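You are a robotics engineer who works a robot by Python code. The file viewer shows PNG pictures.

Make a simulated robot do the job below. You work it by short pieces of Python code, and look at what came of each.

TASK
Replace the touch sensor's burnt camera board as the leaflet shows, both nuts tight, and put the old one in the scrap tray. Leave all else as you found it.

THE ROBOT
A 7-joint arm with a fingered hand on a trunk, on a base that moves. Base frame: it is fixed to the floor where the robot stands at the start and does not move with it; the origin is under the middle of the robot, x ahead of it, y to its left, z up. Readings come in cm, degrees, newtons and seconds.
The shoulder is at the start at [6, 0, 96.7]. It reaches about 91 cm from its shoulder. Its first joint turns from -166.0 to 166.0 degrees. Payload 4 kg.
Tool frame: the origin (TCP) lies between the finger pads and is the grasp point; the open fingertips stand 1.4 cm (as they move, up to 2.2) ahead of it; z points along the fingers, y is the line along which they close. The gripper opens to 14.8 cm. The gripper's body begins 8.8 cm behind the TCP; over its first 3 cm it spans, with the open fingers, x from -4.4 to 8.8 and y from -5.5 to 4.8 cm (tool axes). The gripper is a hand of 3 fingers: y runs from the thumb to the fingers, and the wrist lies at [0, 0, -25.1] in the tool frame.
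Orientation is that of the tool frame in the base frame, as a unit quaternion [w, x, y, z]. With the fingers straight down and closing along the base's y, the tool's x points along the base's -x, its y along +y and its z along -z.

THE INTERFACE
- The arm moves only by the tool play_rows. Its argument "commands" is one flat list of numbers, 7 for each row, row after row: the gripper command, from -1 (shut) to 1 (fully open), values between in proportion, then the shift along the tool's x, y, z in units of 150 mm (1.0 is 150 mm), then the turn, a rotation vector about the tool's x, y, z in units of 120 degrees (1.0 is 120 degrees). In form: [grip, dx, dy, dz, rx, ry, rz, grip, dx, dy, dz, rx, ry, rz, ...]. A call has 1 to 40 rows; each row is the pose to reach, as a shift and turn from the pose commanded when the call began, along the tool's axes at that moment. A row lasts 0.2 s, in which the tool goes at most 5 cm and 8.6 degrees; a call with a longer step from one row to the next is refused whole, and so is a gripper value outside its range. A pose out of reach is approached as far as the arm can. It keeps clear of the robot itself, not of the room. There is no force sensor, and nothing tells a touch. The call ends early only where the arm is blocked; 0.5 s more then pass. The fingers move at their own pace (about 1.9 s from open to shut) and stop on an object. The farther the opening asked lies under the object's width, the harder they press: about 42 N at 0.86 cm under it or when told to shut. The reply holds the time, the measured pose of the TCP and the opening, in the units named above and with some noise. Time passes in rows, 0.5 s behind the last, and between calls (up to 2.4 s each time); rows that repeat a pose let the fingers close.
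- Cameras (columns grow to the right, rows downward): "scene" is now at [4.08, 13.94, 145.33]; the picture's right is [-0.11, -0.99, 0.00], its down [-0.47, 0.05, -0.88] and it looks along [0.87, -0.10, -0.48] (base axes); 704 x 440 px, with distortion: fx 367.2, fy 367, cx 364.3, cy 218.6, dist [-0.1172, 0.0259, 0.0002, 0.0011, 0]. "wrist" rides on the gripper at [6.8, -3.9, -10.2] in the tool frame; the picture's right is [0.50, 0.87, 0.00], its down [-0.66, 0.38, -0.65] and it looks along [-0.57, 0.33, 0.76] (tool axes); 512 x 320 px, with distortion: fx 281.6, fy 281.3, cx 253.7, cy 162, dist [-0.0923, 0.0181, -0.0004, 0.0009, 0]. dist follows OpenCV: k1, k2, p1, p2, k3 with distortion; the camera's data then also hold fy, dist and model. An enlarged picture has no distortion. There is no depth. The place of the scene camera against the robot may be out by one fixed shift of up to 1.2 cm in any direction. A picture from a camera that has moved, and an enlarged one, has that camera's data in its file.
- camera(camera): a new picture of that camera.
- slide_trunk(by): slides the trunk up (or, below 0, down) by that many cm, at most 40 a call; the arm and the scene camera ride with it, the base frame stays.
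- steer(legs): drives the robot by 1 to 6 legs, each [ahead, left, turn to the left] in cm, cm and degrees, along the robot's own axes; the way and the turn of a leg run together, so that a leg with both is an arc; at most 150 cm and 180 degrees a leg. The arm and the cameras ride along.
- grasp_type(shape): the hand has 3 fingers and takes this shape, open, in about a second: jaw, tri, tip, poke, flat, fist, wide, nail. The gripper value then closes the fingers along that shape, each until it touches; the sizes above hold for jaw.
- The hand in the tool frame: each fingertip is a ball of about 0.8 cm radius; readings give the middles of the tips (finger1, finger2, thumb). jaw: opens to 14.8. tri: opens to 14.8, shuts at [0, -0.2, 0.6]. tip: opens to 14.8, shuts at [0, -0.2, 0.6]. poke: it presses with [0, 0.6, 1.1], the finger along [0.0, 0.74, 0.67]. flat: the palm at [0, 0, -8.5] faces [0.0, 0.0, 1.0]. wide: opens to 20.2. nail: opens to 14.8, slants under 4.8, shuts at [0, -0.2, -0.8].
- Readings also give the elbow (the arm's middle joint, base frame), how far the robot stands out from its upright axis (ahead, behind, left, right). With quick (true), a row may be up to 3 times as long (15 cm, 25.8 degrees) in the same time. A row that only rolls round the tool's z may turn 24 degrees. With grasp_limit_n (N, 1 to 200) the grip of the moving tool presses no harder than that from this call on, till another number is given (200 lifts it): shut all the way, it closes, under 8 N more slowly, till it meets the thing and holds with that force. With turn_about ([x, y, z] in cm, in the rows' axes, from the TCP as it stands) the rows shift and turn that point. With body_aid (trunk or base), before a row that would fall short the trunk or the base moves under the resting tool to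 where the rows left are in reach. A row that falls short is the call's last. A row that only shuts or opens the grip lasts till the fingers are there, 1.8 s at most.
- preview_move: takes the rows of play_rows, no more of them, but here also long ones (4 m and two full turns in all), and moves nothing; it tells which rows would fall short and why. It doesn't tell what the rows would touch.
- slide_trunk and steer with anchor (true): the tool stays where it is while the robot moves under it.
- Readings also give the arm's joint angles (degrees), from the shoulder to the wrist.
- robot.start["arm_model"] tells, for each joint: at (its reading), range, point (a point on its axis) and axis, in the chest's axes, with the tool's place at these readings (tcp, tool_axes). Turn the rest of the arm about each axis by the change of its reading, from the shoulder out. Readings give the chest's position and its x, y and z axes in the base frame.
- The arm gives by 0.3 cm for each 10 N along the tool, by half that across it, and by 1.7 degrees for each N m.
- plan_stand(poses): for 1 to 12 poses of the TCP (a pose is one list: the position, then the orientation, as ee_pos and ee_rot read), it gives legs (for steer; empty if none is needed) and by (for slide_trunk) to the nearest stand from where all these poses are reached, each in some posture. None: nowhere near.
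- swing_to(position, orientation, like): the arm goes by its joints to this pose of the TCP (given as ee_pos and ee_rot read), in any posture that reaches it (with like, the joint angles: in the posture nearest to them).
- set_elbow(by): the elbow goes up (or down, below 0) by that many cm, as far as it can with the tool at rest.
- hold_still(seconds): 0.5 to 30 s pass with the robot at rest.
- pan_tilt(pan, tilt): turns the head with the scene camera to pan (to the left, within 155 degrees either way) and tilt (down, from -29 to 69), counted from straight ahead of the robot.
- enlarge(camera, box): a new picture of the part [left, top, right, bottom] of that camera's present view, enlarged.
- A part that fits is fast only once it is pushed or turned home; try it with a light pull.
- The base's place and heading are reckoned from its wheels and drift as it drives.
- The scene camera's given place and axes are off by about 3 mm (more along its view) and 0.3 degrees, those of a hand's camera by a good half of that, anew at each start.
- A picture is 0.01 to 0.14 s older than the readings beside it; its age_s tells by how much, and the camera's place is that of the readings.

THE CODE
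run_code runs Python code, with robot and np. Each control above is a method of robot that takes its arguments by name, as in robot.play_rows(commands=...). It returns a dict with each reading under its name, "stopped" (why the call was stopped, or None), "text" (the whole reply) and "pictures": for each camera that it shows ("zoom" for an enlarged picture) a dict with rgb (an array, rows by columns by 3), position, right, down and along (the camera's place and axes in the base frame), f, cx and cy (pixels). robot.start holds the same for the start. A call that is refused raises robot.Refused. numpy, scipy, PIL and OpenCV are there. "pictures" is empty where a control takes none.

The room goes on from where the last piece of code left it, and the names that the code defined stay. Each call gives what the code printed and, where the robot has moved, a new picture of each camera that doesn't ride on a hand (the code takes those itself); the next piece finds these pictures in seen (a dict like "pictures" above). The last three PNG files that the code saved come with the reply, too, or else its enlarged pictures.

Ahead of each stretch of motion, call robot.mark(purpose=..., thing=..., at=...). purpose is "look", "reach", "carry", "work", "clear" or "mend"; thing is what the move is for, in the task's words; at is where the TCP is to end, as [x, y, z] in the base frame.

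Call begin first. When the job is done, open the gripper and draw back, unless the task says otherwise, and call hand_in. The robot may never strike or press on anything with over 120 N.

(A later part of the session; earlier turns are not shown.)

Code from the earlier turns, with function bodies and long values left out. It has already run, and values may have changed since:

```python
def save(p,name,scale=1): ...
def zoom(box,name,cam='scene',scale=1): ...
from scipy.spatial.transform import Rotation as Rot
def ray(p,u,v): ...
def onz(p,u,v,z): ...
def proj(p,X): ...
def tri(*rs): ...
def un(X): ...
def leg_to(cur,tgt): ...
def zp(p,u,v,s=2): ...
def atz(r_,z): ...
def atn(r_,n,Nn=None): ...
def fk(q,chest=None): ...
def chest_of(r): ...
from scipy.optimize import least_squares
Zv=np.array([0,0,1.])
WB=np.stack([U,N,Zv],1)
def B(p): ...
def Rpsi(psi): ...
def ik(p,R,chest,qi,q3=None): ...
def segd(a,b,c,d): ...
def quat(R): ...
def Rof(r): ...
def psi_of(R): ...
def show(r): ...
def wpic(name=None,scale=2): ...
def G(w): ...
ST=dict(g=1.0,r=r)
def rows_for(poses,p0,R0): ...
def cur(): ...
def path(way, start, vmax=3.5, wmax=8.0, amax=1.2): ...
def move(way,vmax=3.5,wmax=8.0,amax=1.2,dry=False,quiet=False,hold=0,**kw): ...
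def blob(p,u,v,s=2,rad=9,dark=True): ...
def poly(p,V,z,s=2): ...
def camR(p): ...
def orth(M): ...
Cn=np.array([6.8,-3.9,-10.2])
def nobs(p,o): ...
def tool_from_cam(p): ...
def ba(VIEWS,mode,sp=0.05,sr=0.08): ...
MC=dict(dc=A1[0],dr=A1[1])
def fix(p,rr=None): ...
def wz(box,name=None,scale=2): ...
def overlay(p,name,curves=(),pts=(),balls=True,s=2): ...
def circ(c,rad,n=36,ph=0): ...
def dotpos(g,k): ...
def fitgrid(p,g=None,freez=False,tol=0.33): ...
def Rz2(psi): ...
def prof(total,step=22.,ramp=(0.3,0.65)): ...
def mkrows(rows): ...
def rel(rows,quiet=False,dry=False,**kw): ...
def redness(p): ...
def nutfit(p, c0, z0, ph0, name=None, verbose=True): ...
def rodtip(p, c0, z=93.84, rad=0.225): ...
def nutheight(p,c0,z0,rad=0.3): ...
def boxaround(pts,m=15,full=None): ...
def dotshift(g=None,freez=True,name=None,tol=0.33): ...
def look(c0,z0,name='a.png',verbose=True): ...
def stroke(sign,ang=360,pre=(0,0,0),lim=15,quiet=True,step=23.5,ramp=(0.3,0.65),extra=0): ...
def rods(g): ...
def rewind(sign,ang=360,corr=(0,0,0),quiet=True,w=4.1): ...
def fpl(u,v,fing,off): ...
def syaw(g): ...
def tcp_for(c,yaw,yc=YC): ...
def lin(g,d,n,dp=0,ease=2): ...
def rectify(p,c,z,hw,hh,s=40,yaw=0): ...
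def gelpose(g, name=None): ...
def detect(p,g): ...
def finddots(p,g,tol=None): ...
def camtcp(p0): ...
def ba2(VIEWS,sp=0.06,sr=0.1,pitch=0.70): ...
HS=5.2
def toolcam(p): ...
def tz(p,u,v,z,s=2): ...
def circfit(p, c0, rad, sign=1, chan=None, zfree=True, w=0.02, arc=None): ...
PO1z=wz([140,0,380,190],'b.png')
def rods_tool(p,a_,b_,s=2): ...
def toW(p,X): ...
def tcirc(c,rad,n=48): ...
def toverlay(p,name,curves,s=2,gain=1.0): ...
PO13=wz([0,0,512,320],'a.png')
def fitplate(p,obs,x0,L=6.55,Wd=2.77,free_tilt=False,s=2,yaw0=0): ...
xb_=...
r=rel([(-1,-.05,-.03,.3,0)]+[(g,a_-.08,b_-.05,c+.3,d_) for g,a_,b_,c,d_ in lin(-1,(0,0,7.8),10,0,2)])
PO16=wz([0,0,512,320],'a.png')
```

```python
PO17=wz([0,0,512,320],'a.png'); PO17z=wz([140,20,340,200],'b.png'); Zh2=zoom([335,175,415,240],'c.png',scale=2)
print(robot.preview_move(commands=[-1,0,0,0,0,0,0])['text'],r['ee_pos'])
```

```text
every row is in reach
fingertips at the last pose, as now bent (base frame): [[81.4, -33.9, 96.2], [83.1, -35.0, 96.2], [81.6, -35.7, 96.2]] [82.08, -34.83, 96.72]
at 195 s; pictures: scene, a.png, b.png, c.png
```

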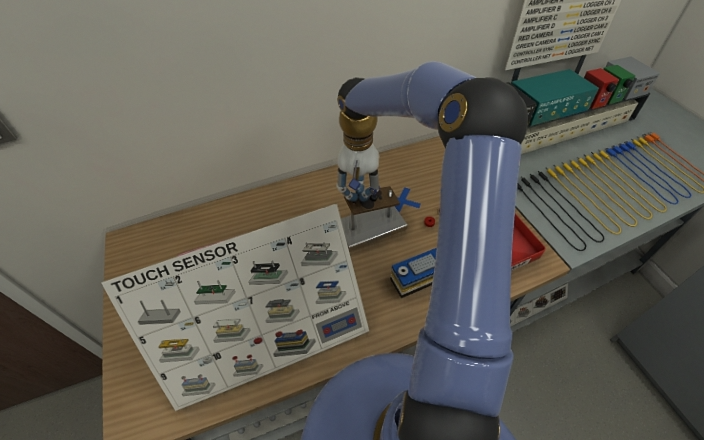

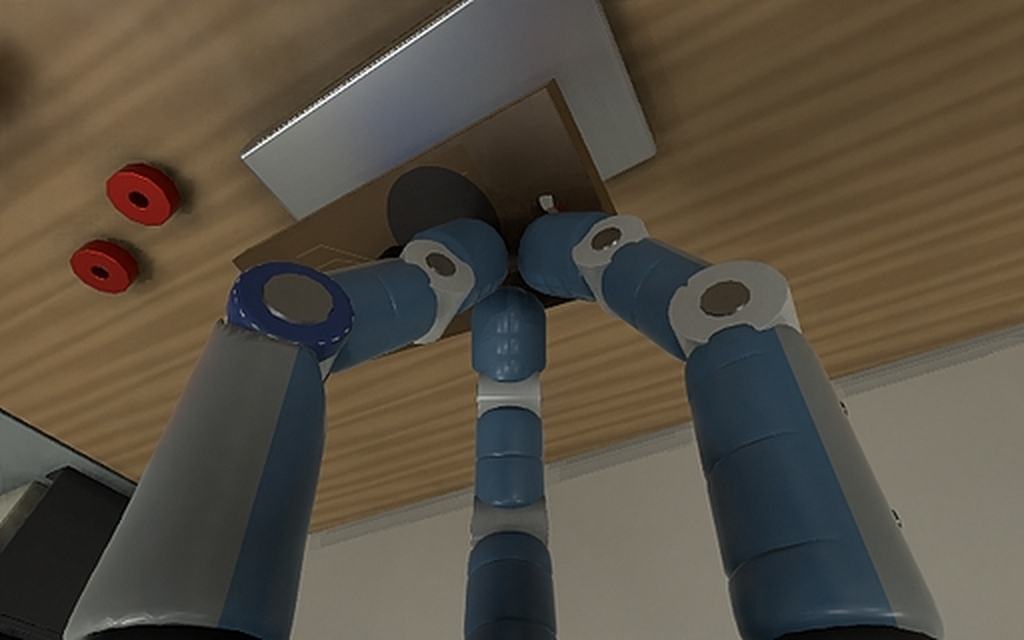

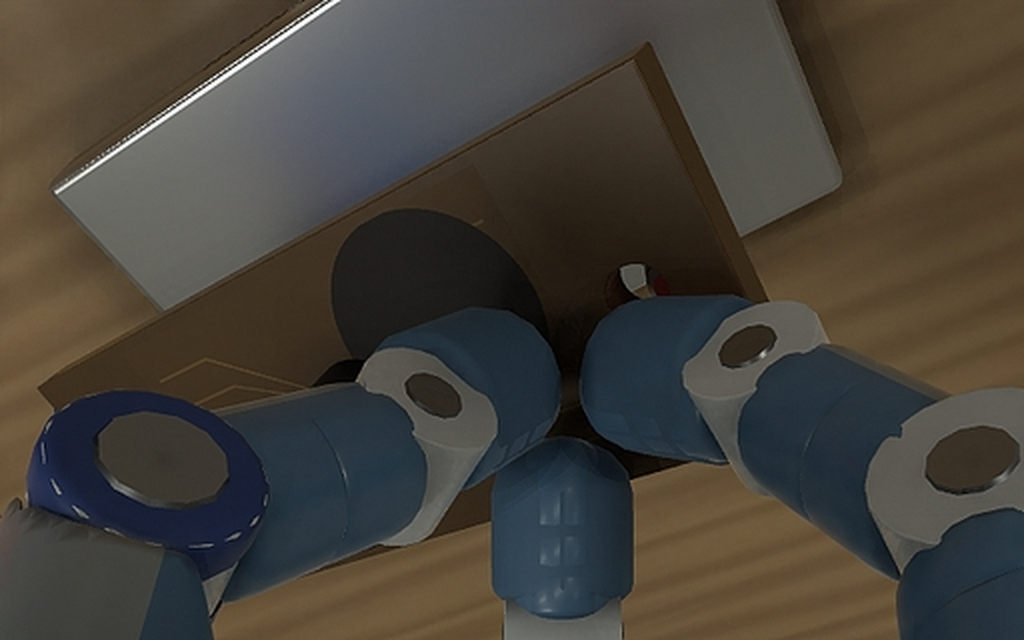

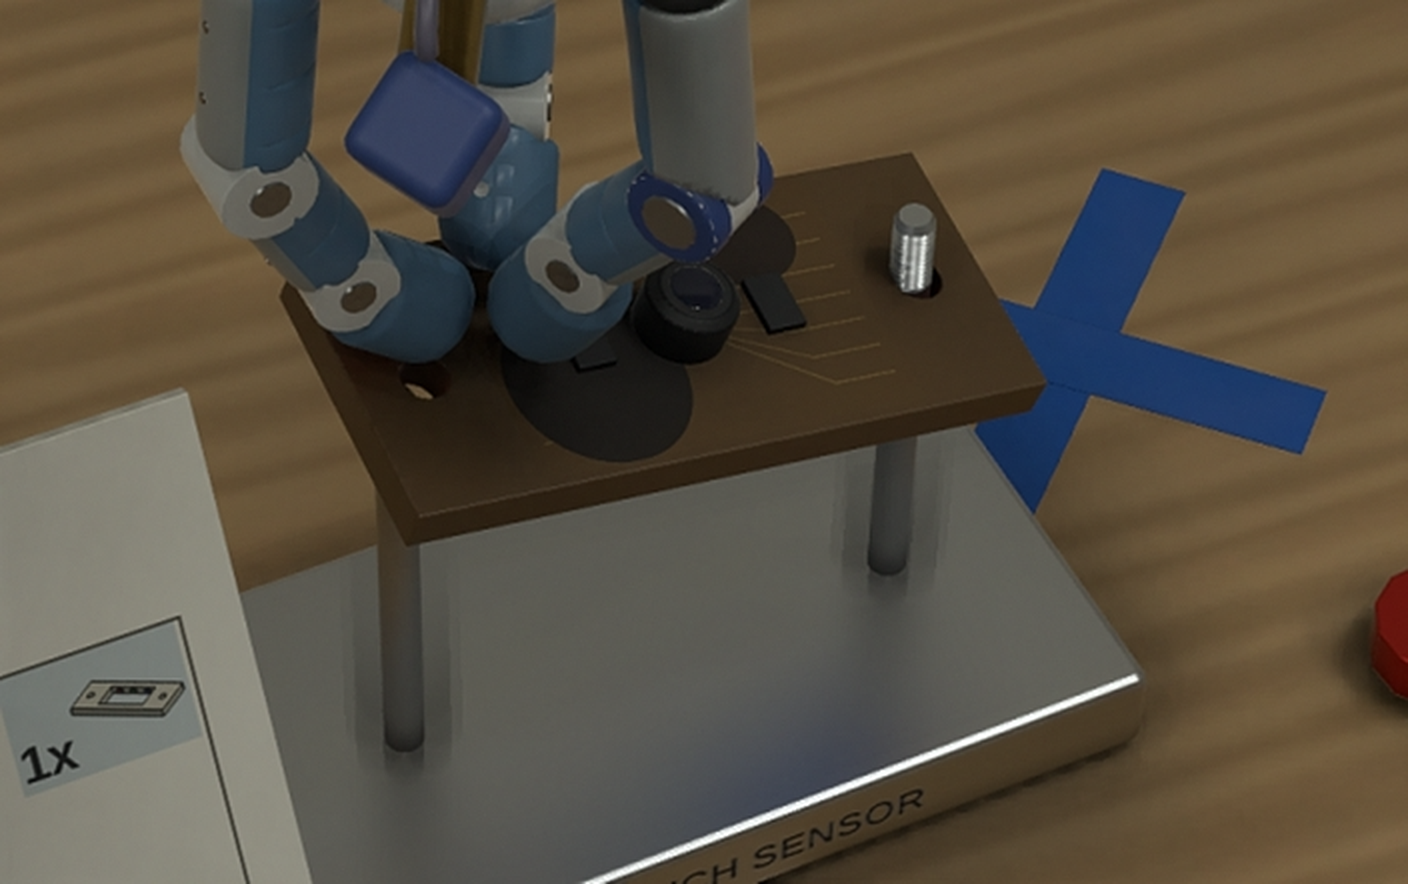

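```python
def plate_world(obs_list,x0):
    # obs_list: (picture, key, (u,v) at 2x); board top-face pose in work frame: u,n,z,rx,ry,yaw
    def loc(k):
        if k=='hL': return [-HS,0,0]
        if k=='hR': return [HS,0,0]
        return [k[0]*6.55,k[1]*2.77,-(k[2] if len(k)>2 else 0)]
    def f(x):
        R=Rot.from_euler('xyz',x[3:],degrees=True).as_matrix()
        return np.concatenate([(proj(p,B(R@loc(k)+x[:3]))[0]-((np.array(uv)+.5)/2-.5))*np.linalg.norm(B(x[:3])-p['position'])/p['f'] for p,k,uv in obs_list])
    s=least_squares(f,x0); print('board',s.x,'res cm',s.fun); return s.x
# head camera: correct its place by the rod tip / feet
def headfix(p,pts):
    def f(d):
        q=dict(p); q['position']=p['position']+B(d); return np.concatenate([proj(q,B(X))[0]-((np.array(uv)+.5)/2-.5) for X,uv in pts]+[0.3*(d-[0.2,1.3,0])])
    s=least_squares(f,np.zeros(3)); q=dict(p); q['position']=p['position']+B(s.x); print('head shift',s.x,s.fun); return q
RL=np.array([66.45,57.2]); RR=np.array([76.85,57.52])
H2=headfix(Zh2,[([*RR,94.0],(914,215)),([*RR,84.39],(887,559)),([*RL,84.39],(404,736))])
obs=[(PO17z,(-1,-1),(635,58)),(PO17z,(1,-1),(38,390)),(PO16,(1,1),(329,371)),(PO16,'hL',(548,211)),(PO17z,(-1,-1,.9),(649,42))]
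xw=plate_world(obs,[71.7,57.4,93.5,0,14,1.8])
obs2=obs+[(H2,(-1,-1),(417,516)),(H2,(1,-1),(1046,379)),(H2,(1,1),(911,153)),(H2,(-1,1),(286,282)),(H2,'hL',(425,380))]
xw=plate_world(obs2,[71.7,57.4,93.5,0,14,1.8])
```

```text
head shift [0.27 1.18 0.17] [ 0.07  0.33  0.16 -0.4  -0.23  0.05  0.02 -0.04  0.05]
board [71.91 57.2  93.43 10.53 12.57  3.85] res cm [-0.03  0.02 -0.01 -0.04  0.01  0.03  0.04 -0.02 -0.01  0.  ]
board [71.92 57.19 93.43  9.14 12.55  3.79] res cm [-0.06  0.05 -0.07 -0.01  0.02 -0.01  0.03 -0.01 -0.05  0.   -0.03  0.09  0.    0.   -0.04  0.01  0.01 -0.11 -0.11  0.04]
at 195 s; pictures: none, as the robot has not moved
```

```python
from scipy.spatial.transform import Slerp
def Rw(psi): return WB.T@Rpsi(psi)
def curw(): p0,R0=cur(); return un(p0),WB.T@R0
def path6(way,start,vmax=3,wmax=7.5,ramp=3):
    K=[start]+list(way); Ps=np.array([k[0] for k in K],float); Rs=Rot.from_matrix([k[1] for k in K]); gs=np.array([k[2] for k in K],float)
    L=np.maximum(np.maximum(np.linalg.norm(np.diff(Ps,axis=0),axis=1)/vmax,np.degrees((Rs[:-1].inv()*Rs[1:]).magnitude())/wmax),1e-3)
    s=np.r_[0,np.cumsum(L)]; n=int(np.ceil(s[-1]))+ramp-1
    v=np.minimum(np.minimum(np.arange(1,n+1),np.arange(n,0,-1)),ramp).astype(float); t=np.minimum(np.cumsum(v)/v.sum()*s[-1],s[-1]); sl=Slerp(s,Rs)
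    return [(np.array([np.interp(x,s,Ps[:,j]) for j in range(3)]),sl(x).as_matrix(),float(np.interp(x,s,gs))) for x in t]
def play6(poses,start=None,dry=False,**kw):
    p0,R0=start or curw(); rows=rows_for([(B(p),WB@R,g) for p,R,g in poses],B(p0),WB@R0)
    if dry: print(len(poses),robot.preview_move(commands=rows)['text']); return
    r=robot.play_rows(commands=rows,**kw); ST.update(r=r,g=float(poses[-1][2])); ps_=psi_of(Rof(r)); ST['psi']=ST['psi']+(ps_-ST['psi']+180)%360-180; show(r); return r
def grasp_on(xw,off,psi):
    Rb=Rot.from_euler('xyz',xw[3:],degrees=True).as_matrix(); return xw[:3]+Rb@np.array(off,float),Rb@Rw(psi),Rb
xw[3]=9.6
pg,Rg,Rb=grasp_on(xw,(3.22,-.12,3.4),150)
p0,R0=curw(); mid=Slerp([0,1],Rot.from_matrix([R0,Rg]))
poses=path6([(p0+[0.3,0,1.2],mid(.08).as_matrix(),G(8.4)),((p0+pg)/2+[0,0,1.5],mid(.55).as_matrix(),G(8.4)),(pg,Rg,G(8.4))],(p0,R0,-1),vmax=2,wmax=7.5,ramp=2)
for p,R,g in poses:
    tips=np.array([[4.3,2.5,.6],[-4.3,2.5,.6],[0,-5,.6],[0,0,.6]]); Q=((tips@R.T+p)-xw[:3])@Rb; print((Q[:,2]-.8).round(1),end=' ')
play6(poses,dry=True)
robot.mark(purpose='mend',thing='burnt camera board',at=list(map(float,B(grasp_on(xw,(3.22,-.12,-.05),150)[0]))))
r=play6(poses)
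PO18=wz([0,0,512,320],'a.png'); PO18z=wz([130,0,390,200],'b.png')
```

```text
[0.7 1.7 3.  1.8] [1.3 2.3 3.3 2.3] [1.6 2.5 3.3 2.5] [1.9 2.7 3.4 2.7] [2.2 2.9 3.4 2.8] [2.3 2.9 3.2 2.8] [2.2 2.7 2.8 2.6] [2.1 2.4 2.5 2.3] [2.  2.1 2.2 2.1] [2. 2. 2. 2.] 10 every row is in reach
fingertips at the last pose, as now bent (base frame): [[85.5, -40.7, 95.7], [85.5, -42.6, 95.2], [84.1, -41.7, 95.4]]
t 197.1 tcp [75.89 56.71 96.04] psi 152.76 tilt [-13.31   8.84] w 8.34 q [49.0, 46.1, 33.0, 84.4, -9.1, 52.4, 8.0] tips [[4.32, 2.52, 0.68], [-4.3, 2.57, 0.58], [-0.04, -4.98, 0.58]] chestz 113.6
at 197 s; pictures: scene, a.png, b.png
```

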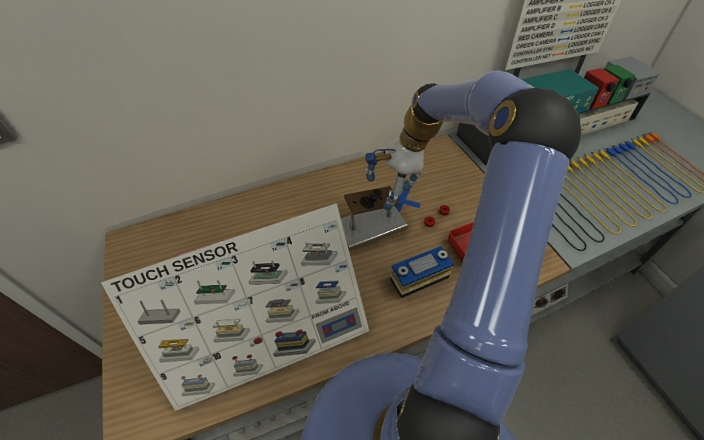

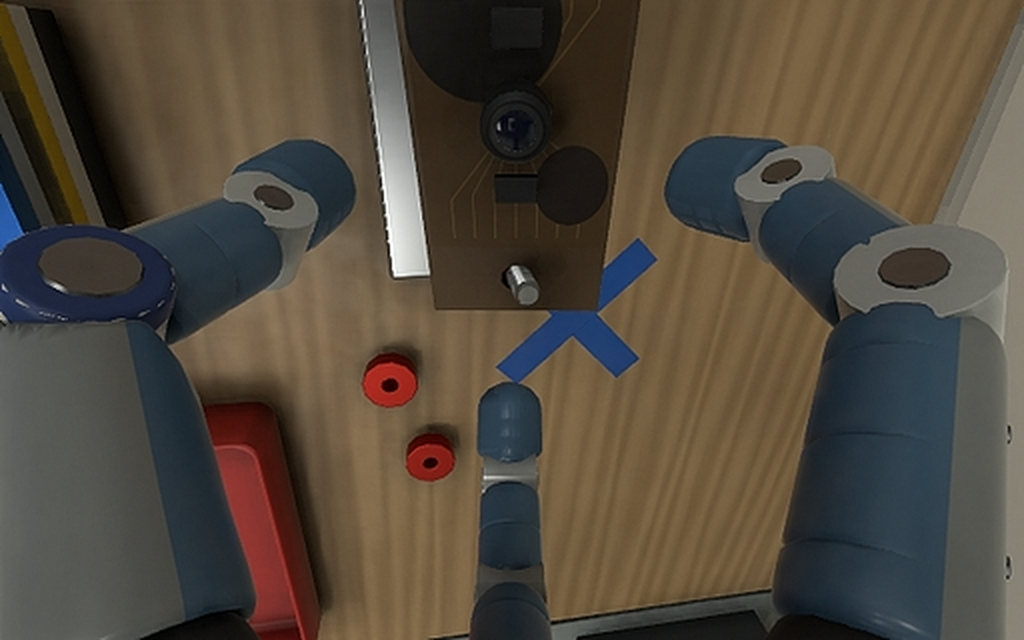

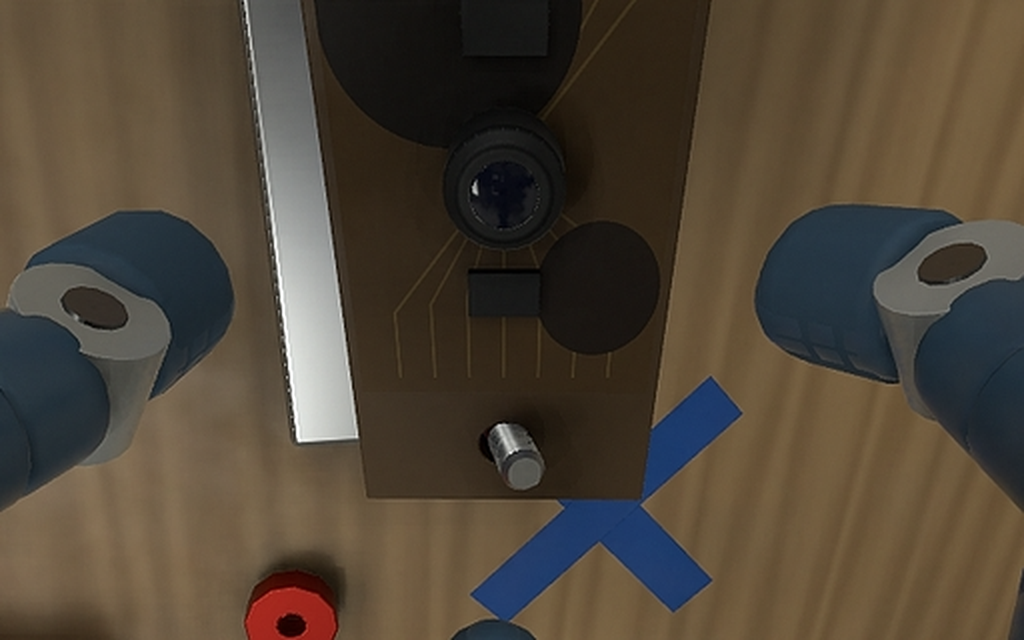

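```python
o_=Cn+MC['dc']; A_=tz(PO18z,367,497,0); B_=tz(PO18z,641,499,0); k=5.54/np.linalg.norm(A_-B_); A_=o_+(A_-o_)*k; B_=o_+(B_-o_)*k
axb=np.array([-np.cos(np.pi/6),.5,0]); sdb=np.array([.5,np.cos(np.pi/6),0]); m_=(A_+B_)/2
print(A_,B_,'end',m_@axb,'side',m_@sdb,'z',m_[2],'edges',[tz(PO18z,u,v,m_[2])@sdb for u,v in[(313,0),(712,0)]])
dtool=(m_@axb-3.33)*axb+(m_@sdb-0.1)*sdb+[0,0,m_[2]+0.1]; print(dtool)
def relt(rows,**kw):
    out=[]
    for g,d_ in rows: out+=[float(g),*map(float,np.array(d_)/15),0.,0.,0.]
    r=robot.play_rows(commands=out,**kw); ST.update(r=r,g=float(rows[-1][0])); show(r); return r
if abs(m_[2]-3.4)<.4:
    r=relt([(G(8.0),dtool*k) for k in (.15,.45,.75,.93,1)])
    r=relt([(-1,np.zeros(3))]*4,grasp_limit_n=15)
    PO19=wz([0,0,512,320],'a.png'); Zh3=zoom([335,165,425,240],'c.png',scale=2)
```

```text
[-4.08 -0.57  3.24] [-1.36  4.25  3.24] end 3.273575371539823 side 0.23419101680767027 z 3.2421439808678336 edges [np.float64(-2.4516707791462284), np.float64(2.9585280009329997)]
[0.12 0.09 3.34]
t 198.6 tcp [75.21 57.34 92.82] psi 152.90 tilt [-13.26   8.61] w 8.0 q [47.0, 49.2, 31.6, 84.6, -9.9, 48.8, 8.6] tips [[4.12, 2.4, 0.52], [-4.11, 2.41, 0.63], [0.0, -4.84, 0.57]] chestz 113.6  
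t 200.3 tcp [75.18 57.36 92.78] psi 152.98 tilt [-13.26   8.59] w 6.26 q [47.0, 49.3, 31.6, 84.5, -10.0, 48.8, 8.5] tips [[3.28, 2.05, 0.55], [-3.32, 1.9, 0.49], [-0.03, -3.89, 0.52]] chestz 113.59
at 200 s; pictures: scene, a.png, c.png
```

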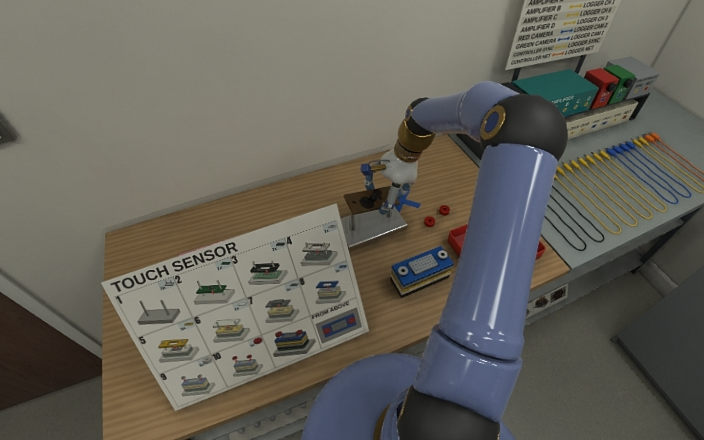

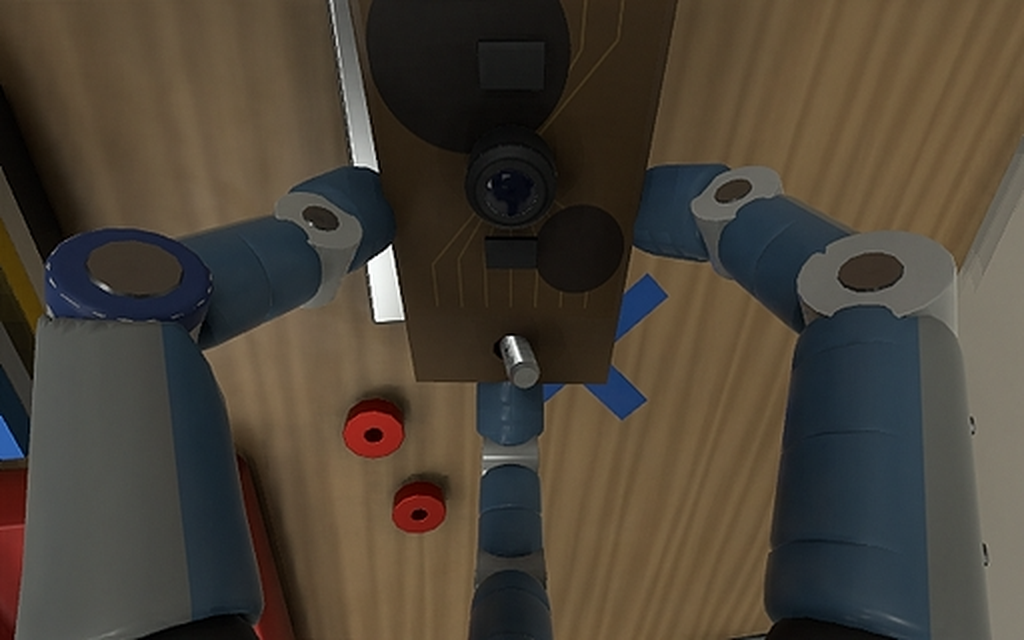

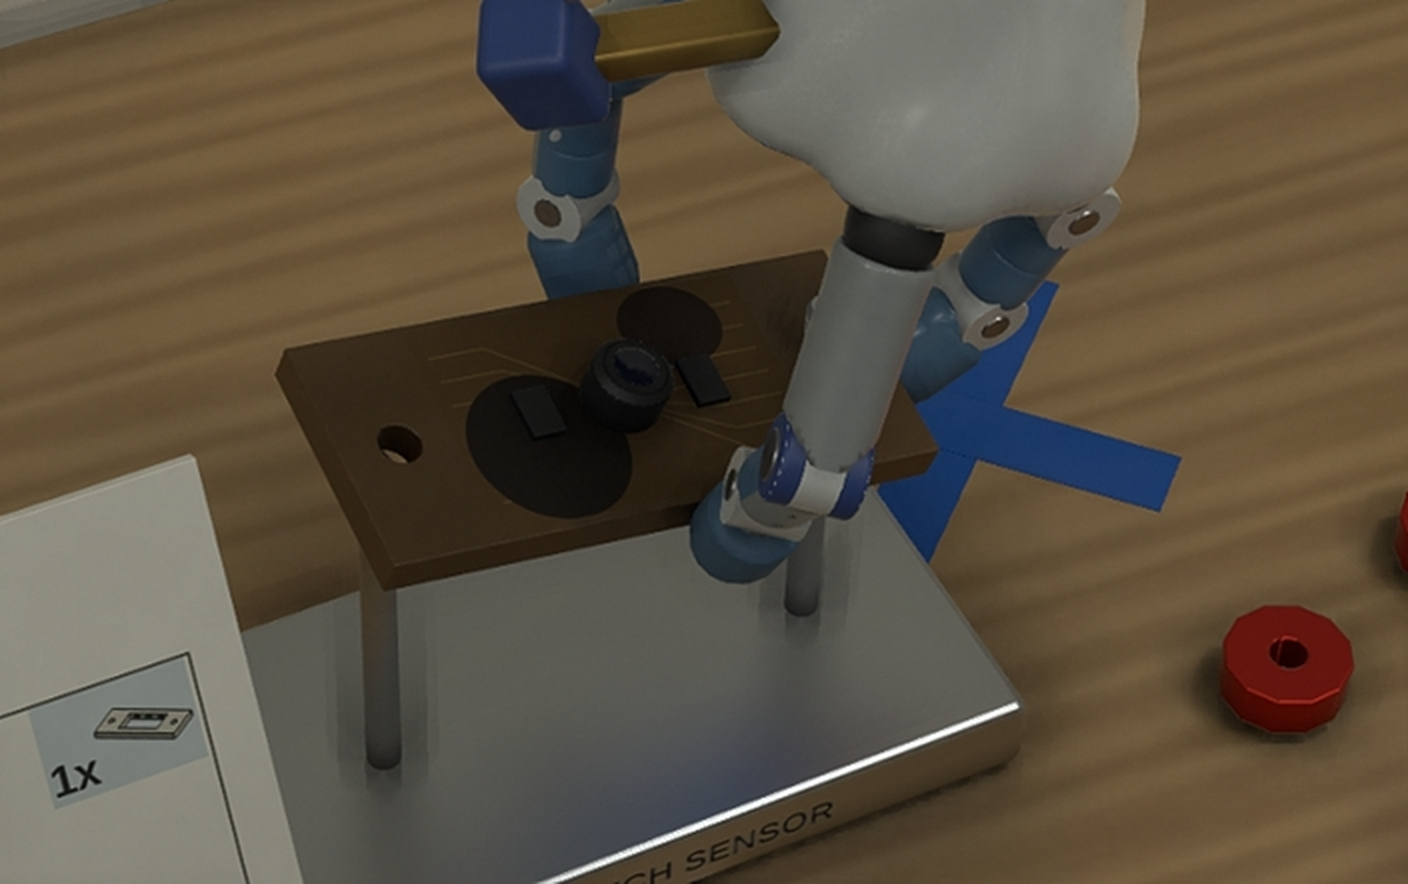

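```python
p0,R0=curw(); hT=1.98*axb+0.02*sdb+[0,0,.35]; H0=p0+R0@hT; print(H0)
R1w=Rw(153.8); sl=Slerp([0,1],Rot.from_matrix([R0,R1w])); poses=[]
for k,dz in [(.06,.15),(.18,.5),(.35,1.0),(.55,1.6),(.75,2.2),(.92,2.8),(1,3.4),(1,4.1),(1,4.6),(1,4.8)]:
    R=sl(k).as_matrix(); poses.append((H0+[0,0,dz]-R@hT,R,-1))
robot.mark(purpose='carry',thing='burnt camera board',at=list(map(float,B([99.4,38.4,84.1]))))
r=play6(poses)
PO20=wz([0,0,512,320],'a.png'); Zh3=zoom([335,155,425,240],'c.png',scale=2)
```

```text
[77.03 57.56 92.  ]
t 202.8 tcp [74.74 57.44 97.23] psi 153.81 tilt [0.07 0.14] w 1.05 q [33.5, 44.2, 23.0, 79.1, -18.4, 60.2, 19.3] tips [[1.18, 0.58, 0.6], [-1.25, 0.74, 0.6], [-0.08, -1.41, 0.61]] chestz 113.6
at 203 s; pictures: scene, a.png, c.png
```

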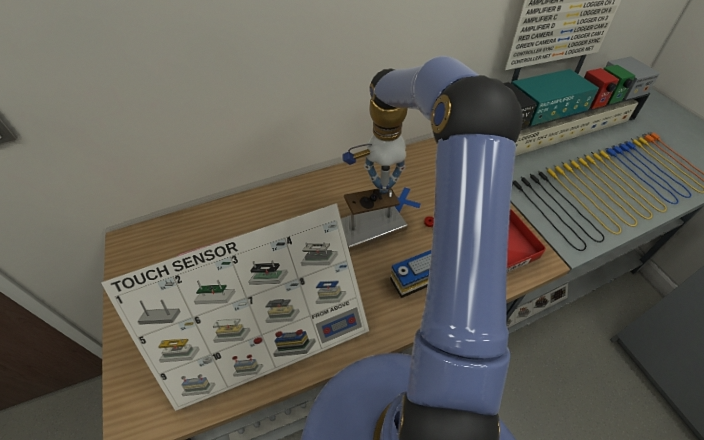

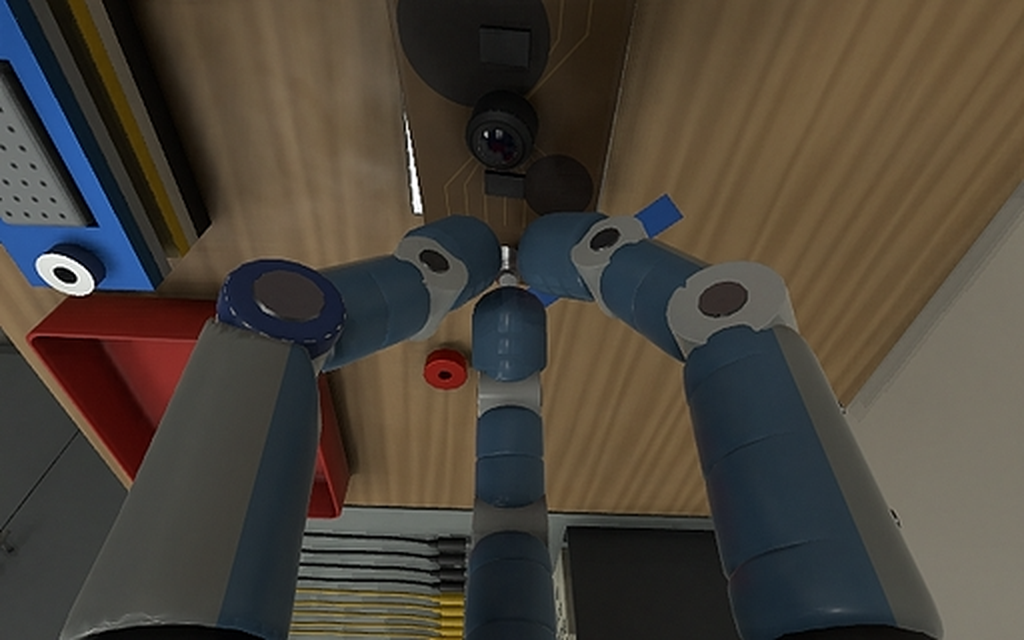

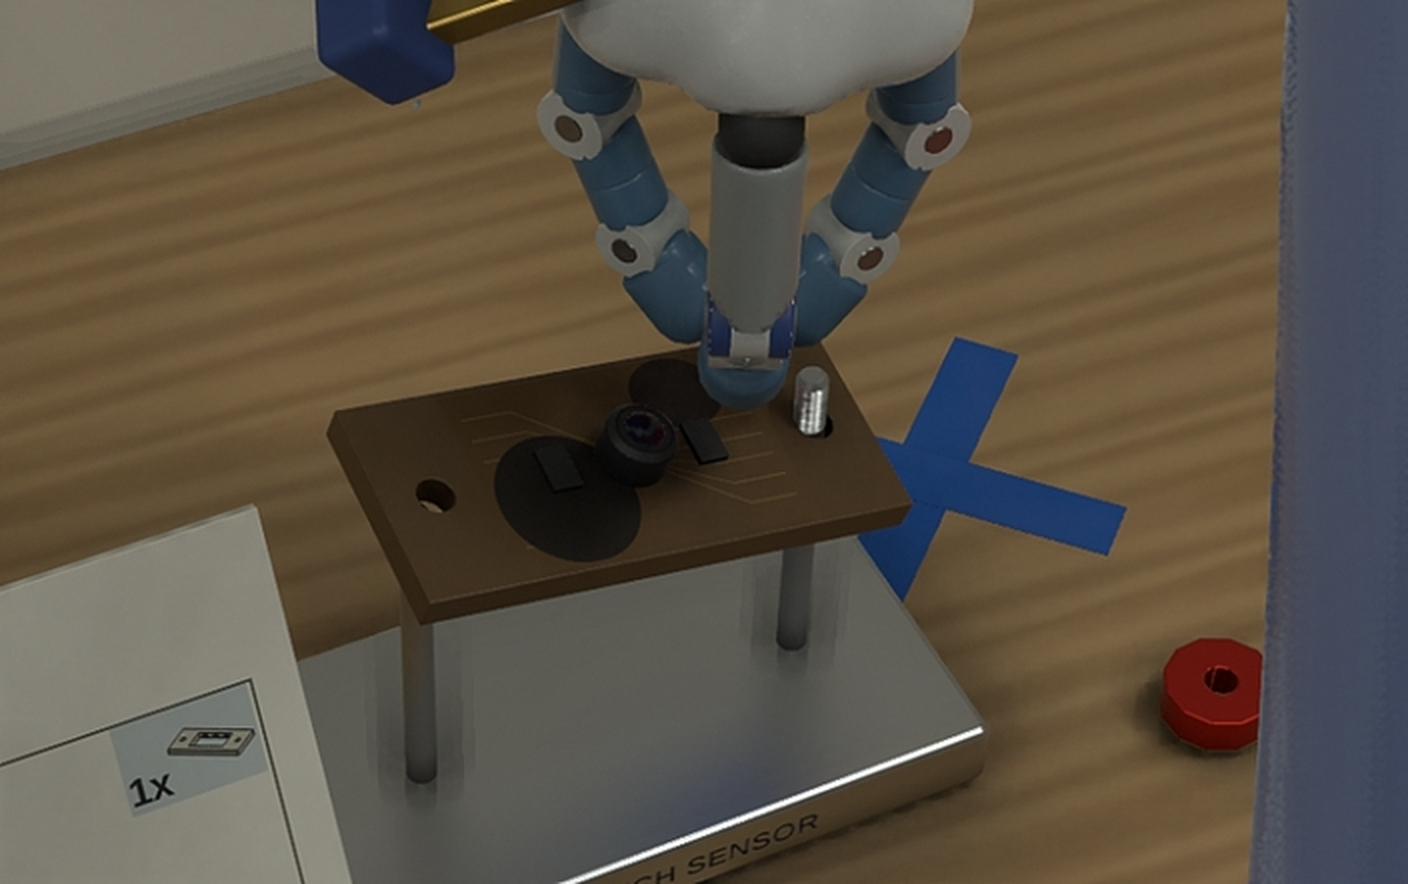

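```python
X,e=tri(zp(PO1z,300,524),(B([76.86,57.54,0]),Zv)); print('thread starts about',un(X),e)
pg,Rg=PO19['t'],PO19['R']; pg=un(pg); Rg=WB.T@Rg; pre=pg-Rg[:,2]*3.3
p0,R0=curw()
robot.mark(purpose='mend',thing='burnt camera board',at=list(map(float,B(pg))))
poses=path6([(pre,Rg,G(8.2))],(p0,R0,G(8.2)),vmax=2,wmax=3.5,ramp=2)
r=play6(poses+[poses[-1]]*1)
PO21z=wz([130,0,390,200],'b.png'); Zh3=zoom([335,165,425,240],'c.png',scale=2)
```

```text
thread starts about [76.86 57.53 92.06] [0.015, 0.015]
t 204.7 tcp [76.07 56.63 95.87] psi 153.12 tilt [-13.27   8.95] w 8.12 q [47.9, 45.9, 31.1, 83.9, -7.4, 52.4, 6.3] tips [[4.25, 2.42, 0.58], [-4.2, 2.41, 0.65], [-0.04, -4.94, 0.64]] chestz 113.6
at 205 s; pictures: scene, b.png, c.png
```

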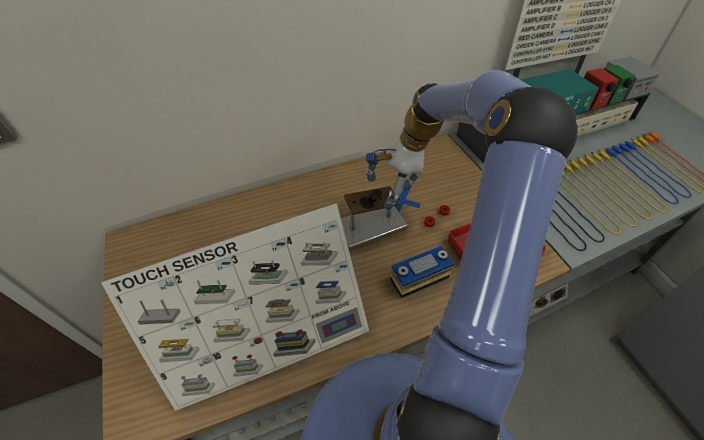

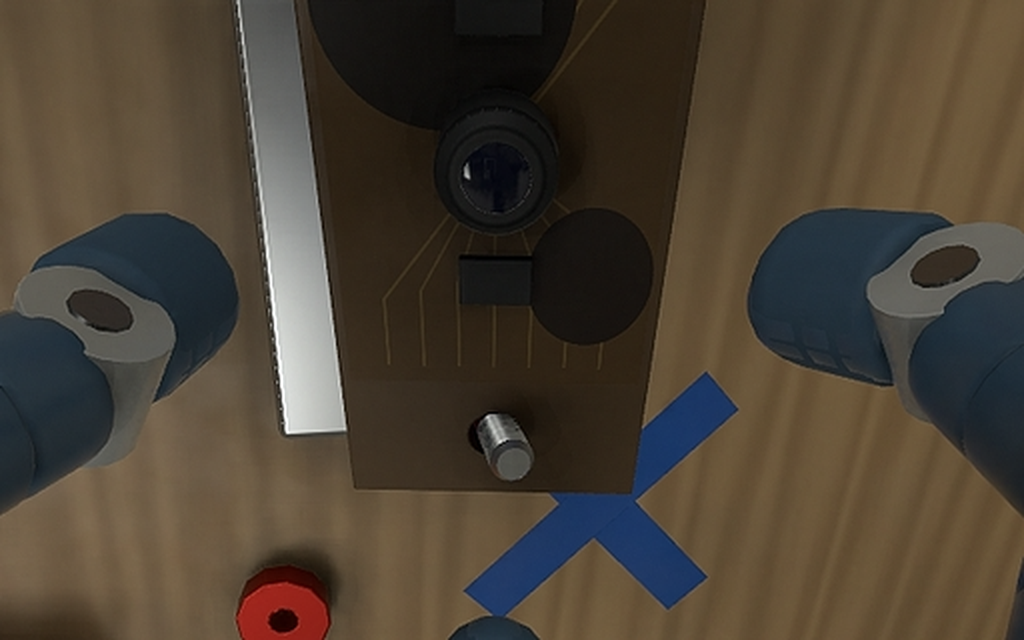

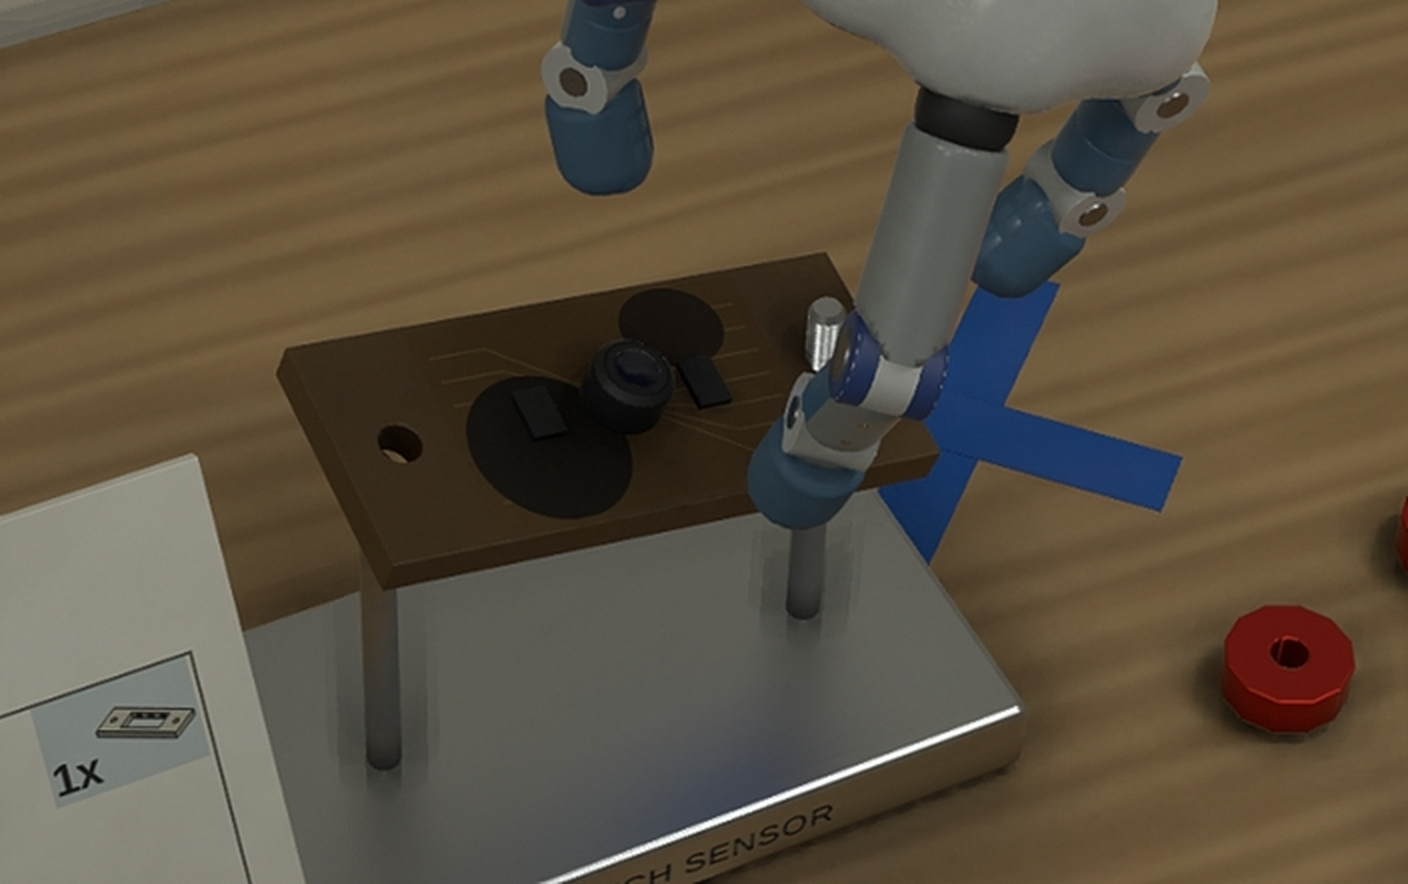

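```python
A_=tz(PO21z,354,488,0); B_=tz(PO21z,633,493,0); k=5.54/np.linalg.norm(A_-B_); A_=o_+(A_-o_)*k; B_=o_+(B_-o_)*k; m_=(A_+B_)/2
print('end',m_@axb,'side',m_@sdb,'z',m_[2])
dtool=(m_@axb-3.3)*axb+(m_@sdb-0.0)*sdb+[0,0,m_[2]+0.2]; print(dtool)
r=relt([(G(8.0),dtool*k) for k in (.15,.45,.75,.93,1)])
r=relt([(-1,np.zeros(3))]*5,grasp_limit_n=20)
PO22=wz([150,100,360,230],'a.png')
```

```text
end 2.962089627772891 side 0.024619897320336395 z 3.0974172960416464
[ 0.3  -0.15  3.3 ]
t 206.1 tcp [74.94 57.26 92.9 ] psi 153.09 tilt [-13.2    8.73] w 8.04 q [45.9, 48.6, 29.9, 84.7, -8.1, 48.5, 7.2] tips [[4.25, 2.42, 0.58], [-4.11, 2.4, 0.62], [0.01, -4.83, 0.55]] chestz 113.6  
t 208.3 tcp [75.06 57.38 92.81] psi 153.26 tilt [-13.21   8.71] w 6.14 q [46.0, 48.7, 29.9, 84.8, -8.1, 48.4, 7.1] tips [[3.14, 1.94, 0.46], [-3.33, 1.93, 0.49], [0.02, -3.76, 0.56]] chestz 113.6
at 208 s; pictures: scene, a.png
```

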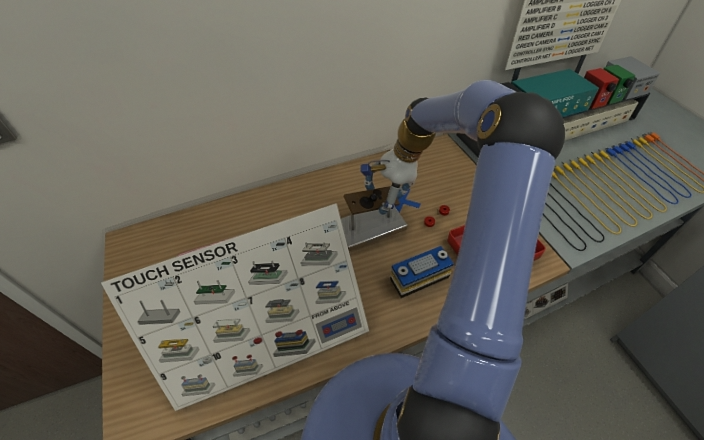

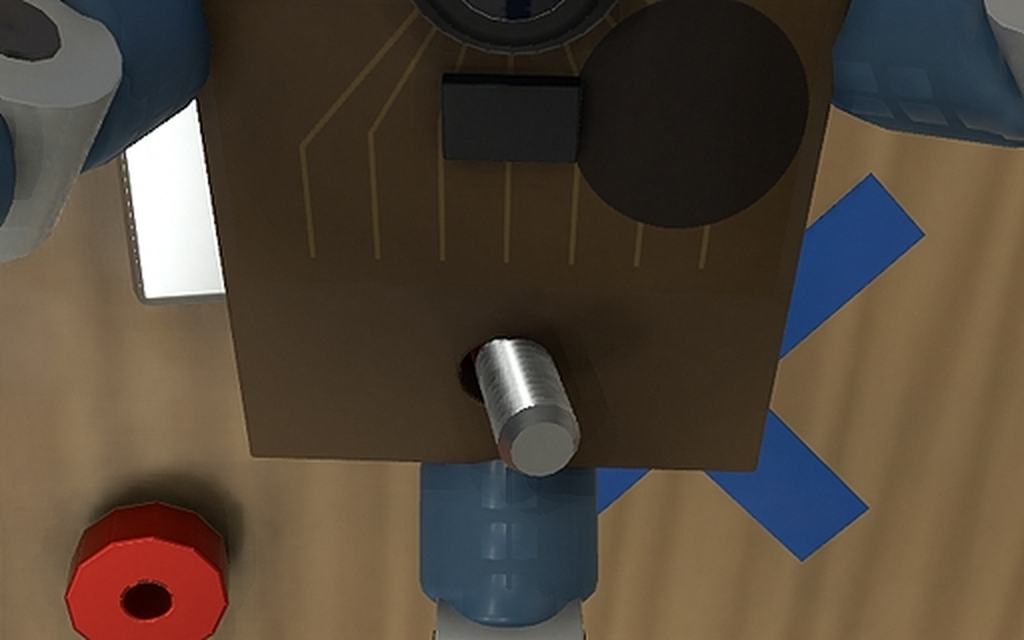

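```python
A_=tz(PO22,251,457,0); B_=tz(PO22,756,471,0); k=5.54/np.linalg.norm(A_-B_); A_=o_+(A_-o_)*k; B_=o_+(B_-o_)*k; m_=(A_+B_)/2
print('end',m_@axb,'side',m_@sdb,'z',m_[2])
hT=m_-1.35*axb+[0,0,.45]; p0,R0=curw(); H0=p0+R0@hT; print(hT,H0)
poses=[]
for a_ in (1.5,4.5,8.5,12.5,16.5,20,22.7,24):
    R=Rot.from_euler('z',a_,degrees=True).as_matrix()@R0; poses.append((H0-R@hT,R,-1))
r=play6(poses)
PO23=wz([150,100,360,230],'a.png'); Zh3=zoom([335,165,425,240],'c.png',scale=2)
```

```text
end 3.2257471883325133 side -0.032819986236190916 z -0.18522838837429312
[-1.64  0.91  0.26] [76.82 57.52 92.13]
t 210.4 tcp [75.72 56.92 93.03] psi 174.92 tilt [-15.67   3.29] w 5.78 q [48.0, 53.5, 35.2, 77.3, -13.9, 59.1, -11.1] tips [[2.98, 2.87, 0.57], [-3.06, 1.36, 0.52], [0.02, -3.15, 0.35]] chestz 113.46
at 210 s; pictures: scene, a.png, c.png
```

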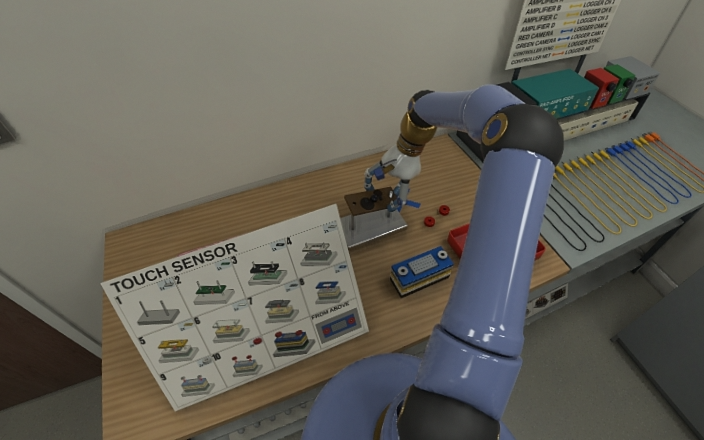

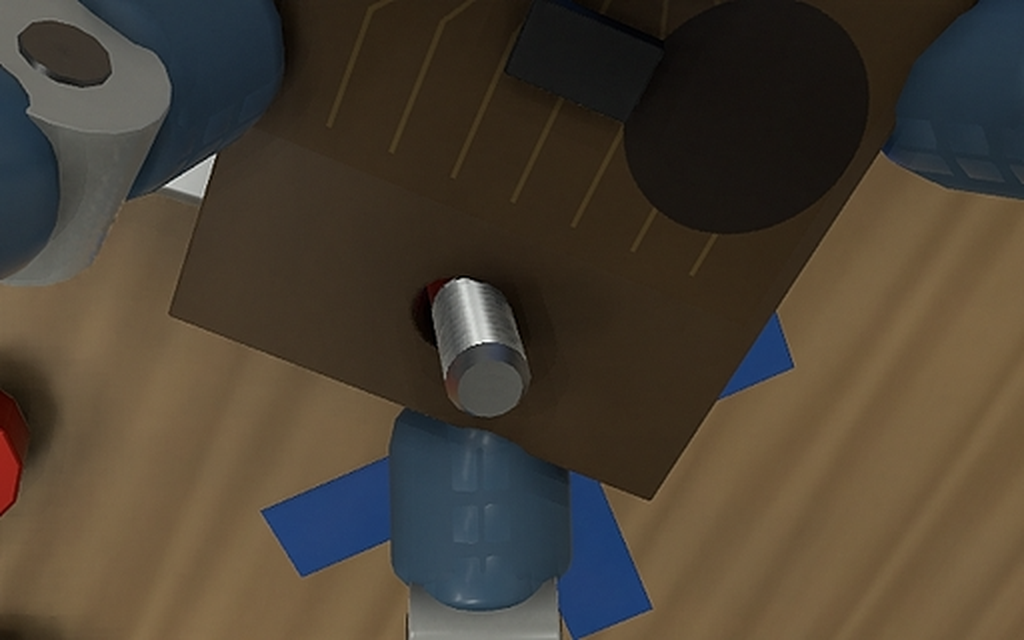

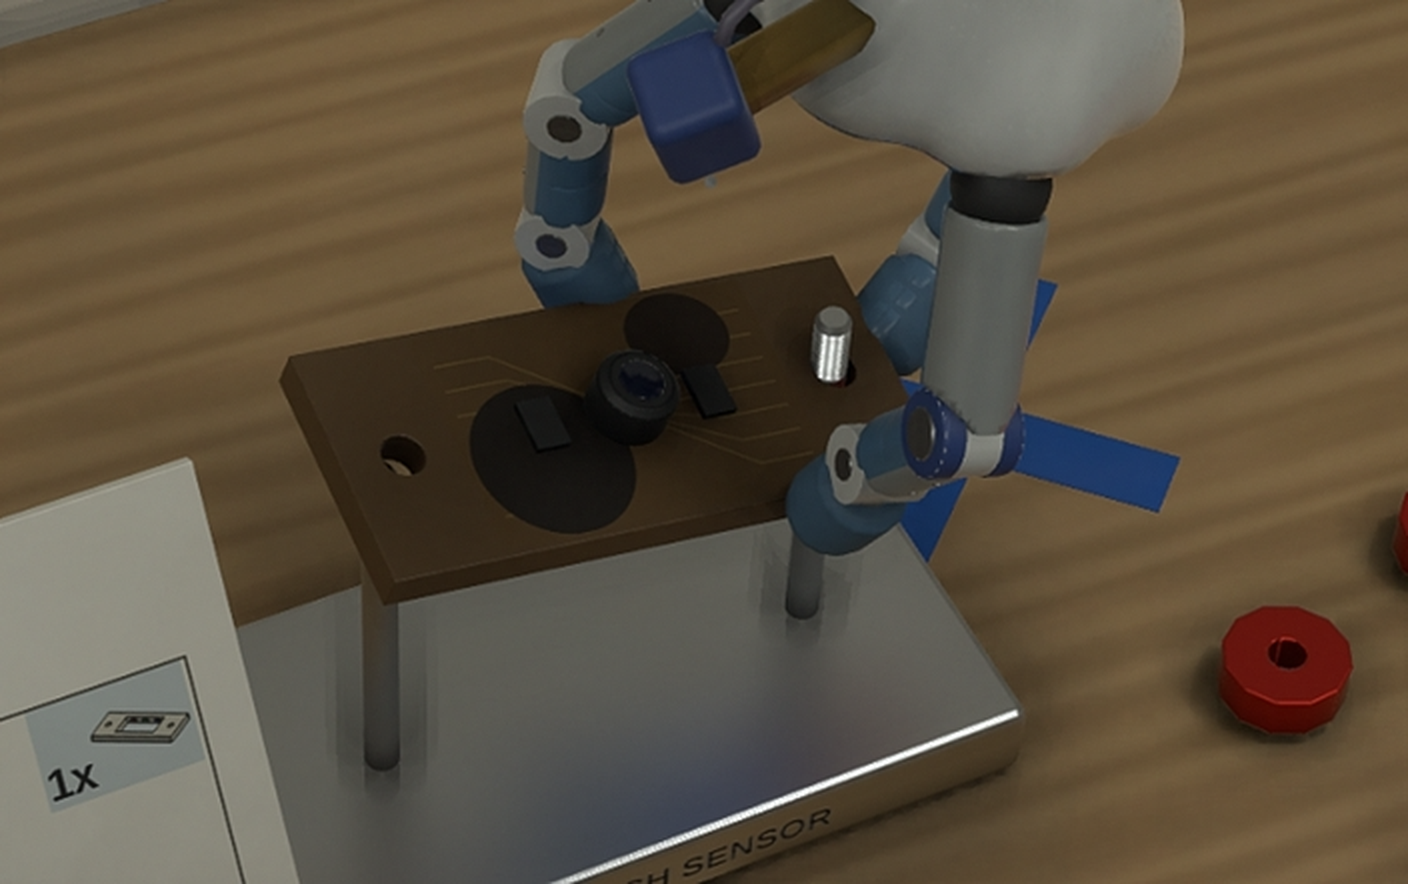

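```python
pc_,Rc_=poses[-1][0],poses[-1][1]; back=[]
for a_,g in ((21.5,-1),(16,-1),(10,-1),(4.5,G(6.5)),(1,G(8.4)),(0,G(8.4))):
    R=Rot.from_euler('z',a_,degrees=True).as_matrix()@R0; back.append((H0-R@hT,R,g))
back.append(back[-1])
pl,Rl,Rb=grasp_on(xw,(-3.22,0,3.3),210); up=p0-R0[:,2]*3.6; mid=Slerp([0,1],Rot.from_matrix([R0,Rl]))
rest=path6([(up,mid(.02).as_matrix(),G(8.4)),((up+pl)/2+Rb[:,2]*.6,mid(.5).as_matrix(),G(8.4)),(pl,Rl,G(8.2))],(p0,R0,G(8.4)),vmax=1.6,wmax=7.5,ramp=2)
for p,R,g in rest:
    tips=np.array([[4.3,2.5,.6],[-4.3,2.5,.6],[0,-5,.6]]); Q=((tips@R.T+p)-xw[:3])@Rb; print((Q[:,2]-.8).round(1),end=' ')
robot.mark(purpose='mend',thing='burnt camera board',at=list(map(float,B(grasp_on(xw,(-3.22,0,-.1),210)[0]))))
r=play6(back+rest,start=(pc_,Rc_))
PO24=wz([0,0,512,320],'a.png'); PO24z=wz([100,0,380,220],'b.png'); Zh3=zoom([325,160,425,240],'c.png',scale=2)
```

```text
[-0.6 -0.6 -0.6] [0.9 0.8 0.9] [2.3 2.3 2.3] [2.4 2.4 2.4] [2.5 2.5 2.5] [2.6 2.6 2.6] [2.7 2.7 2.7] [2.5 2.5 2.5] [2.4 2.3 2.4] [2.2 2.2 2.2] [2. 2. 2.] [1.9 1.9 1.9] t 214.5 tcp [69.42 56.51 97.29] psi 213.09 tilt [-12.54   8.81] w 8.17 q [52.1, 44.6, 45.9, 92.2, -20.5, 49.8, -36.3] tips [[4.14, 2.37, 0.61], [-4.24, 2.44, 0.51], [0.0, -4.94, 0.46]] chestz 113.46
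at 215 s; pictures: scene, a.png, b.png, c.png
```

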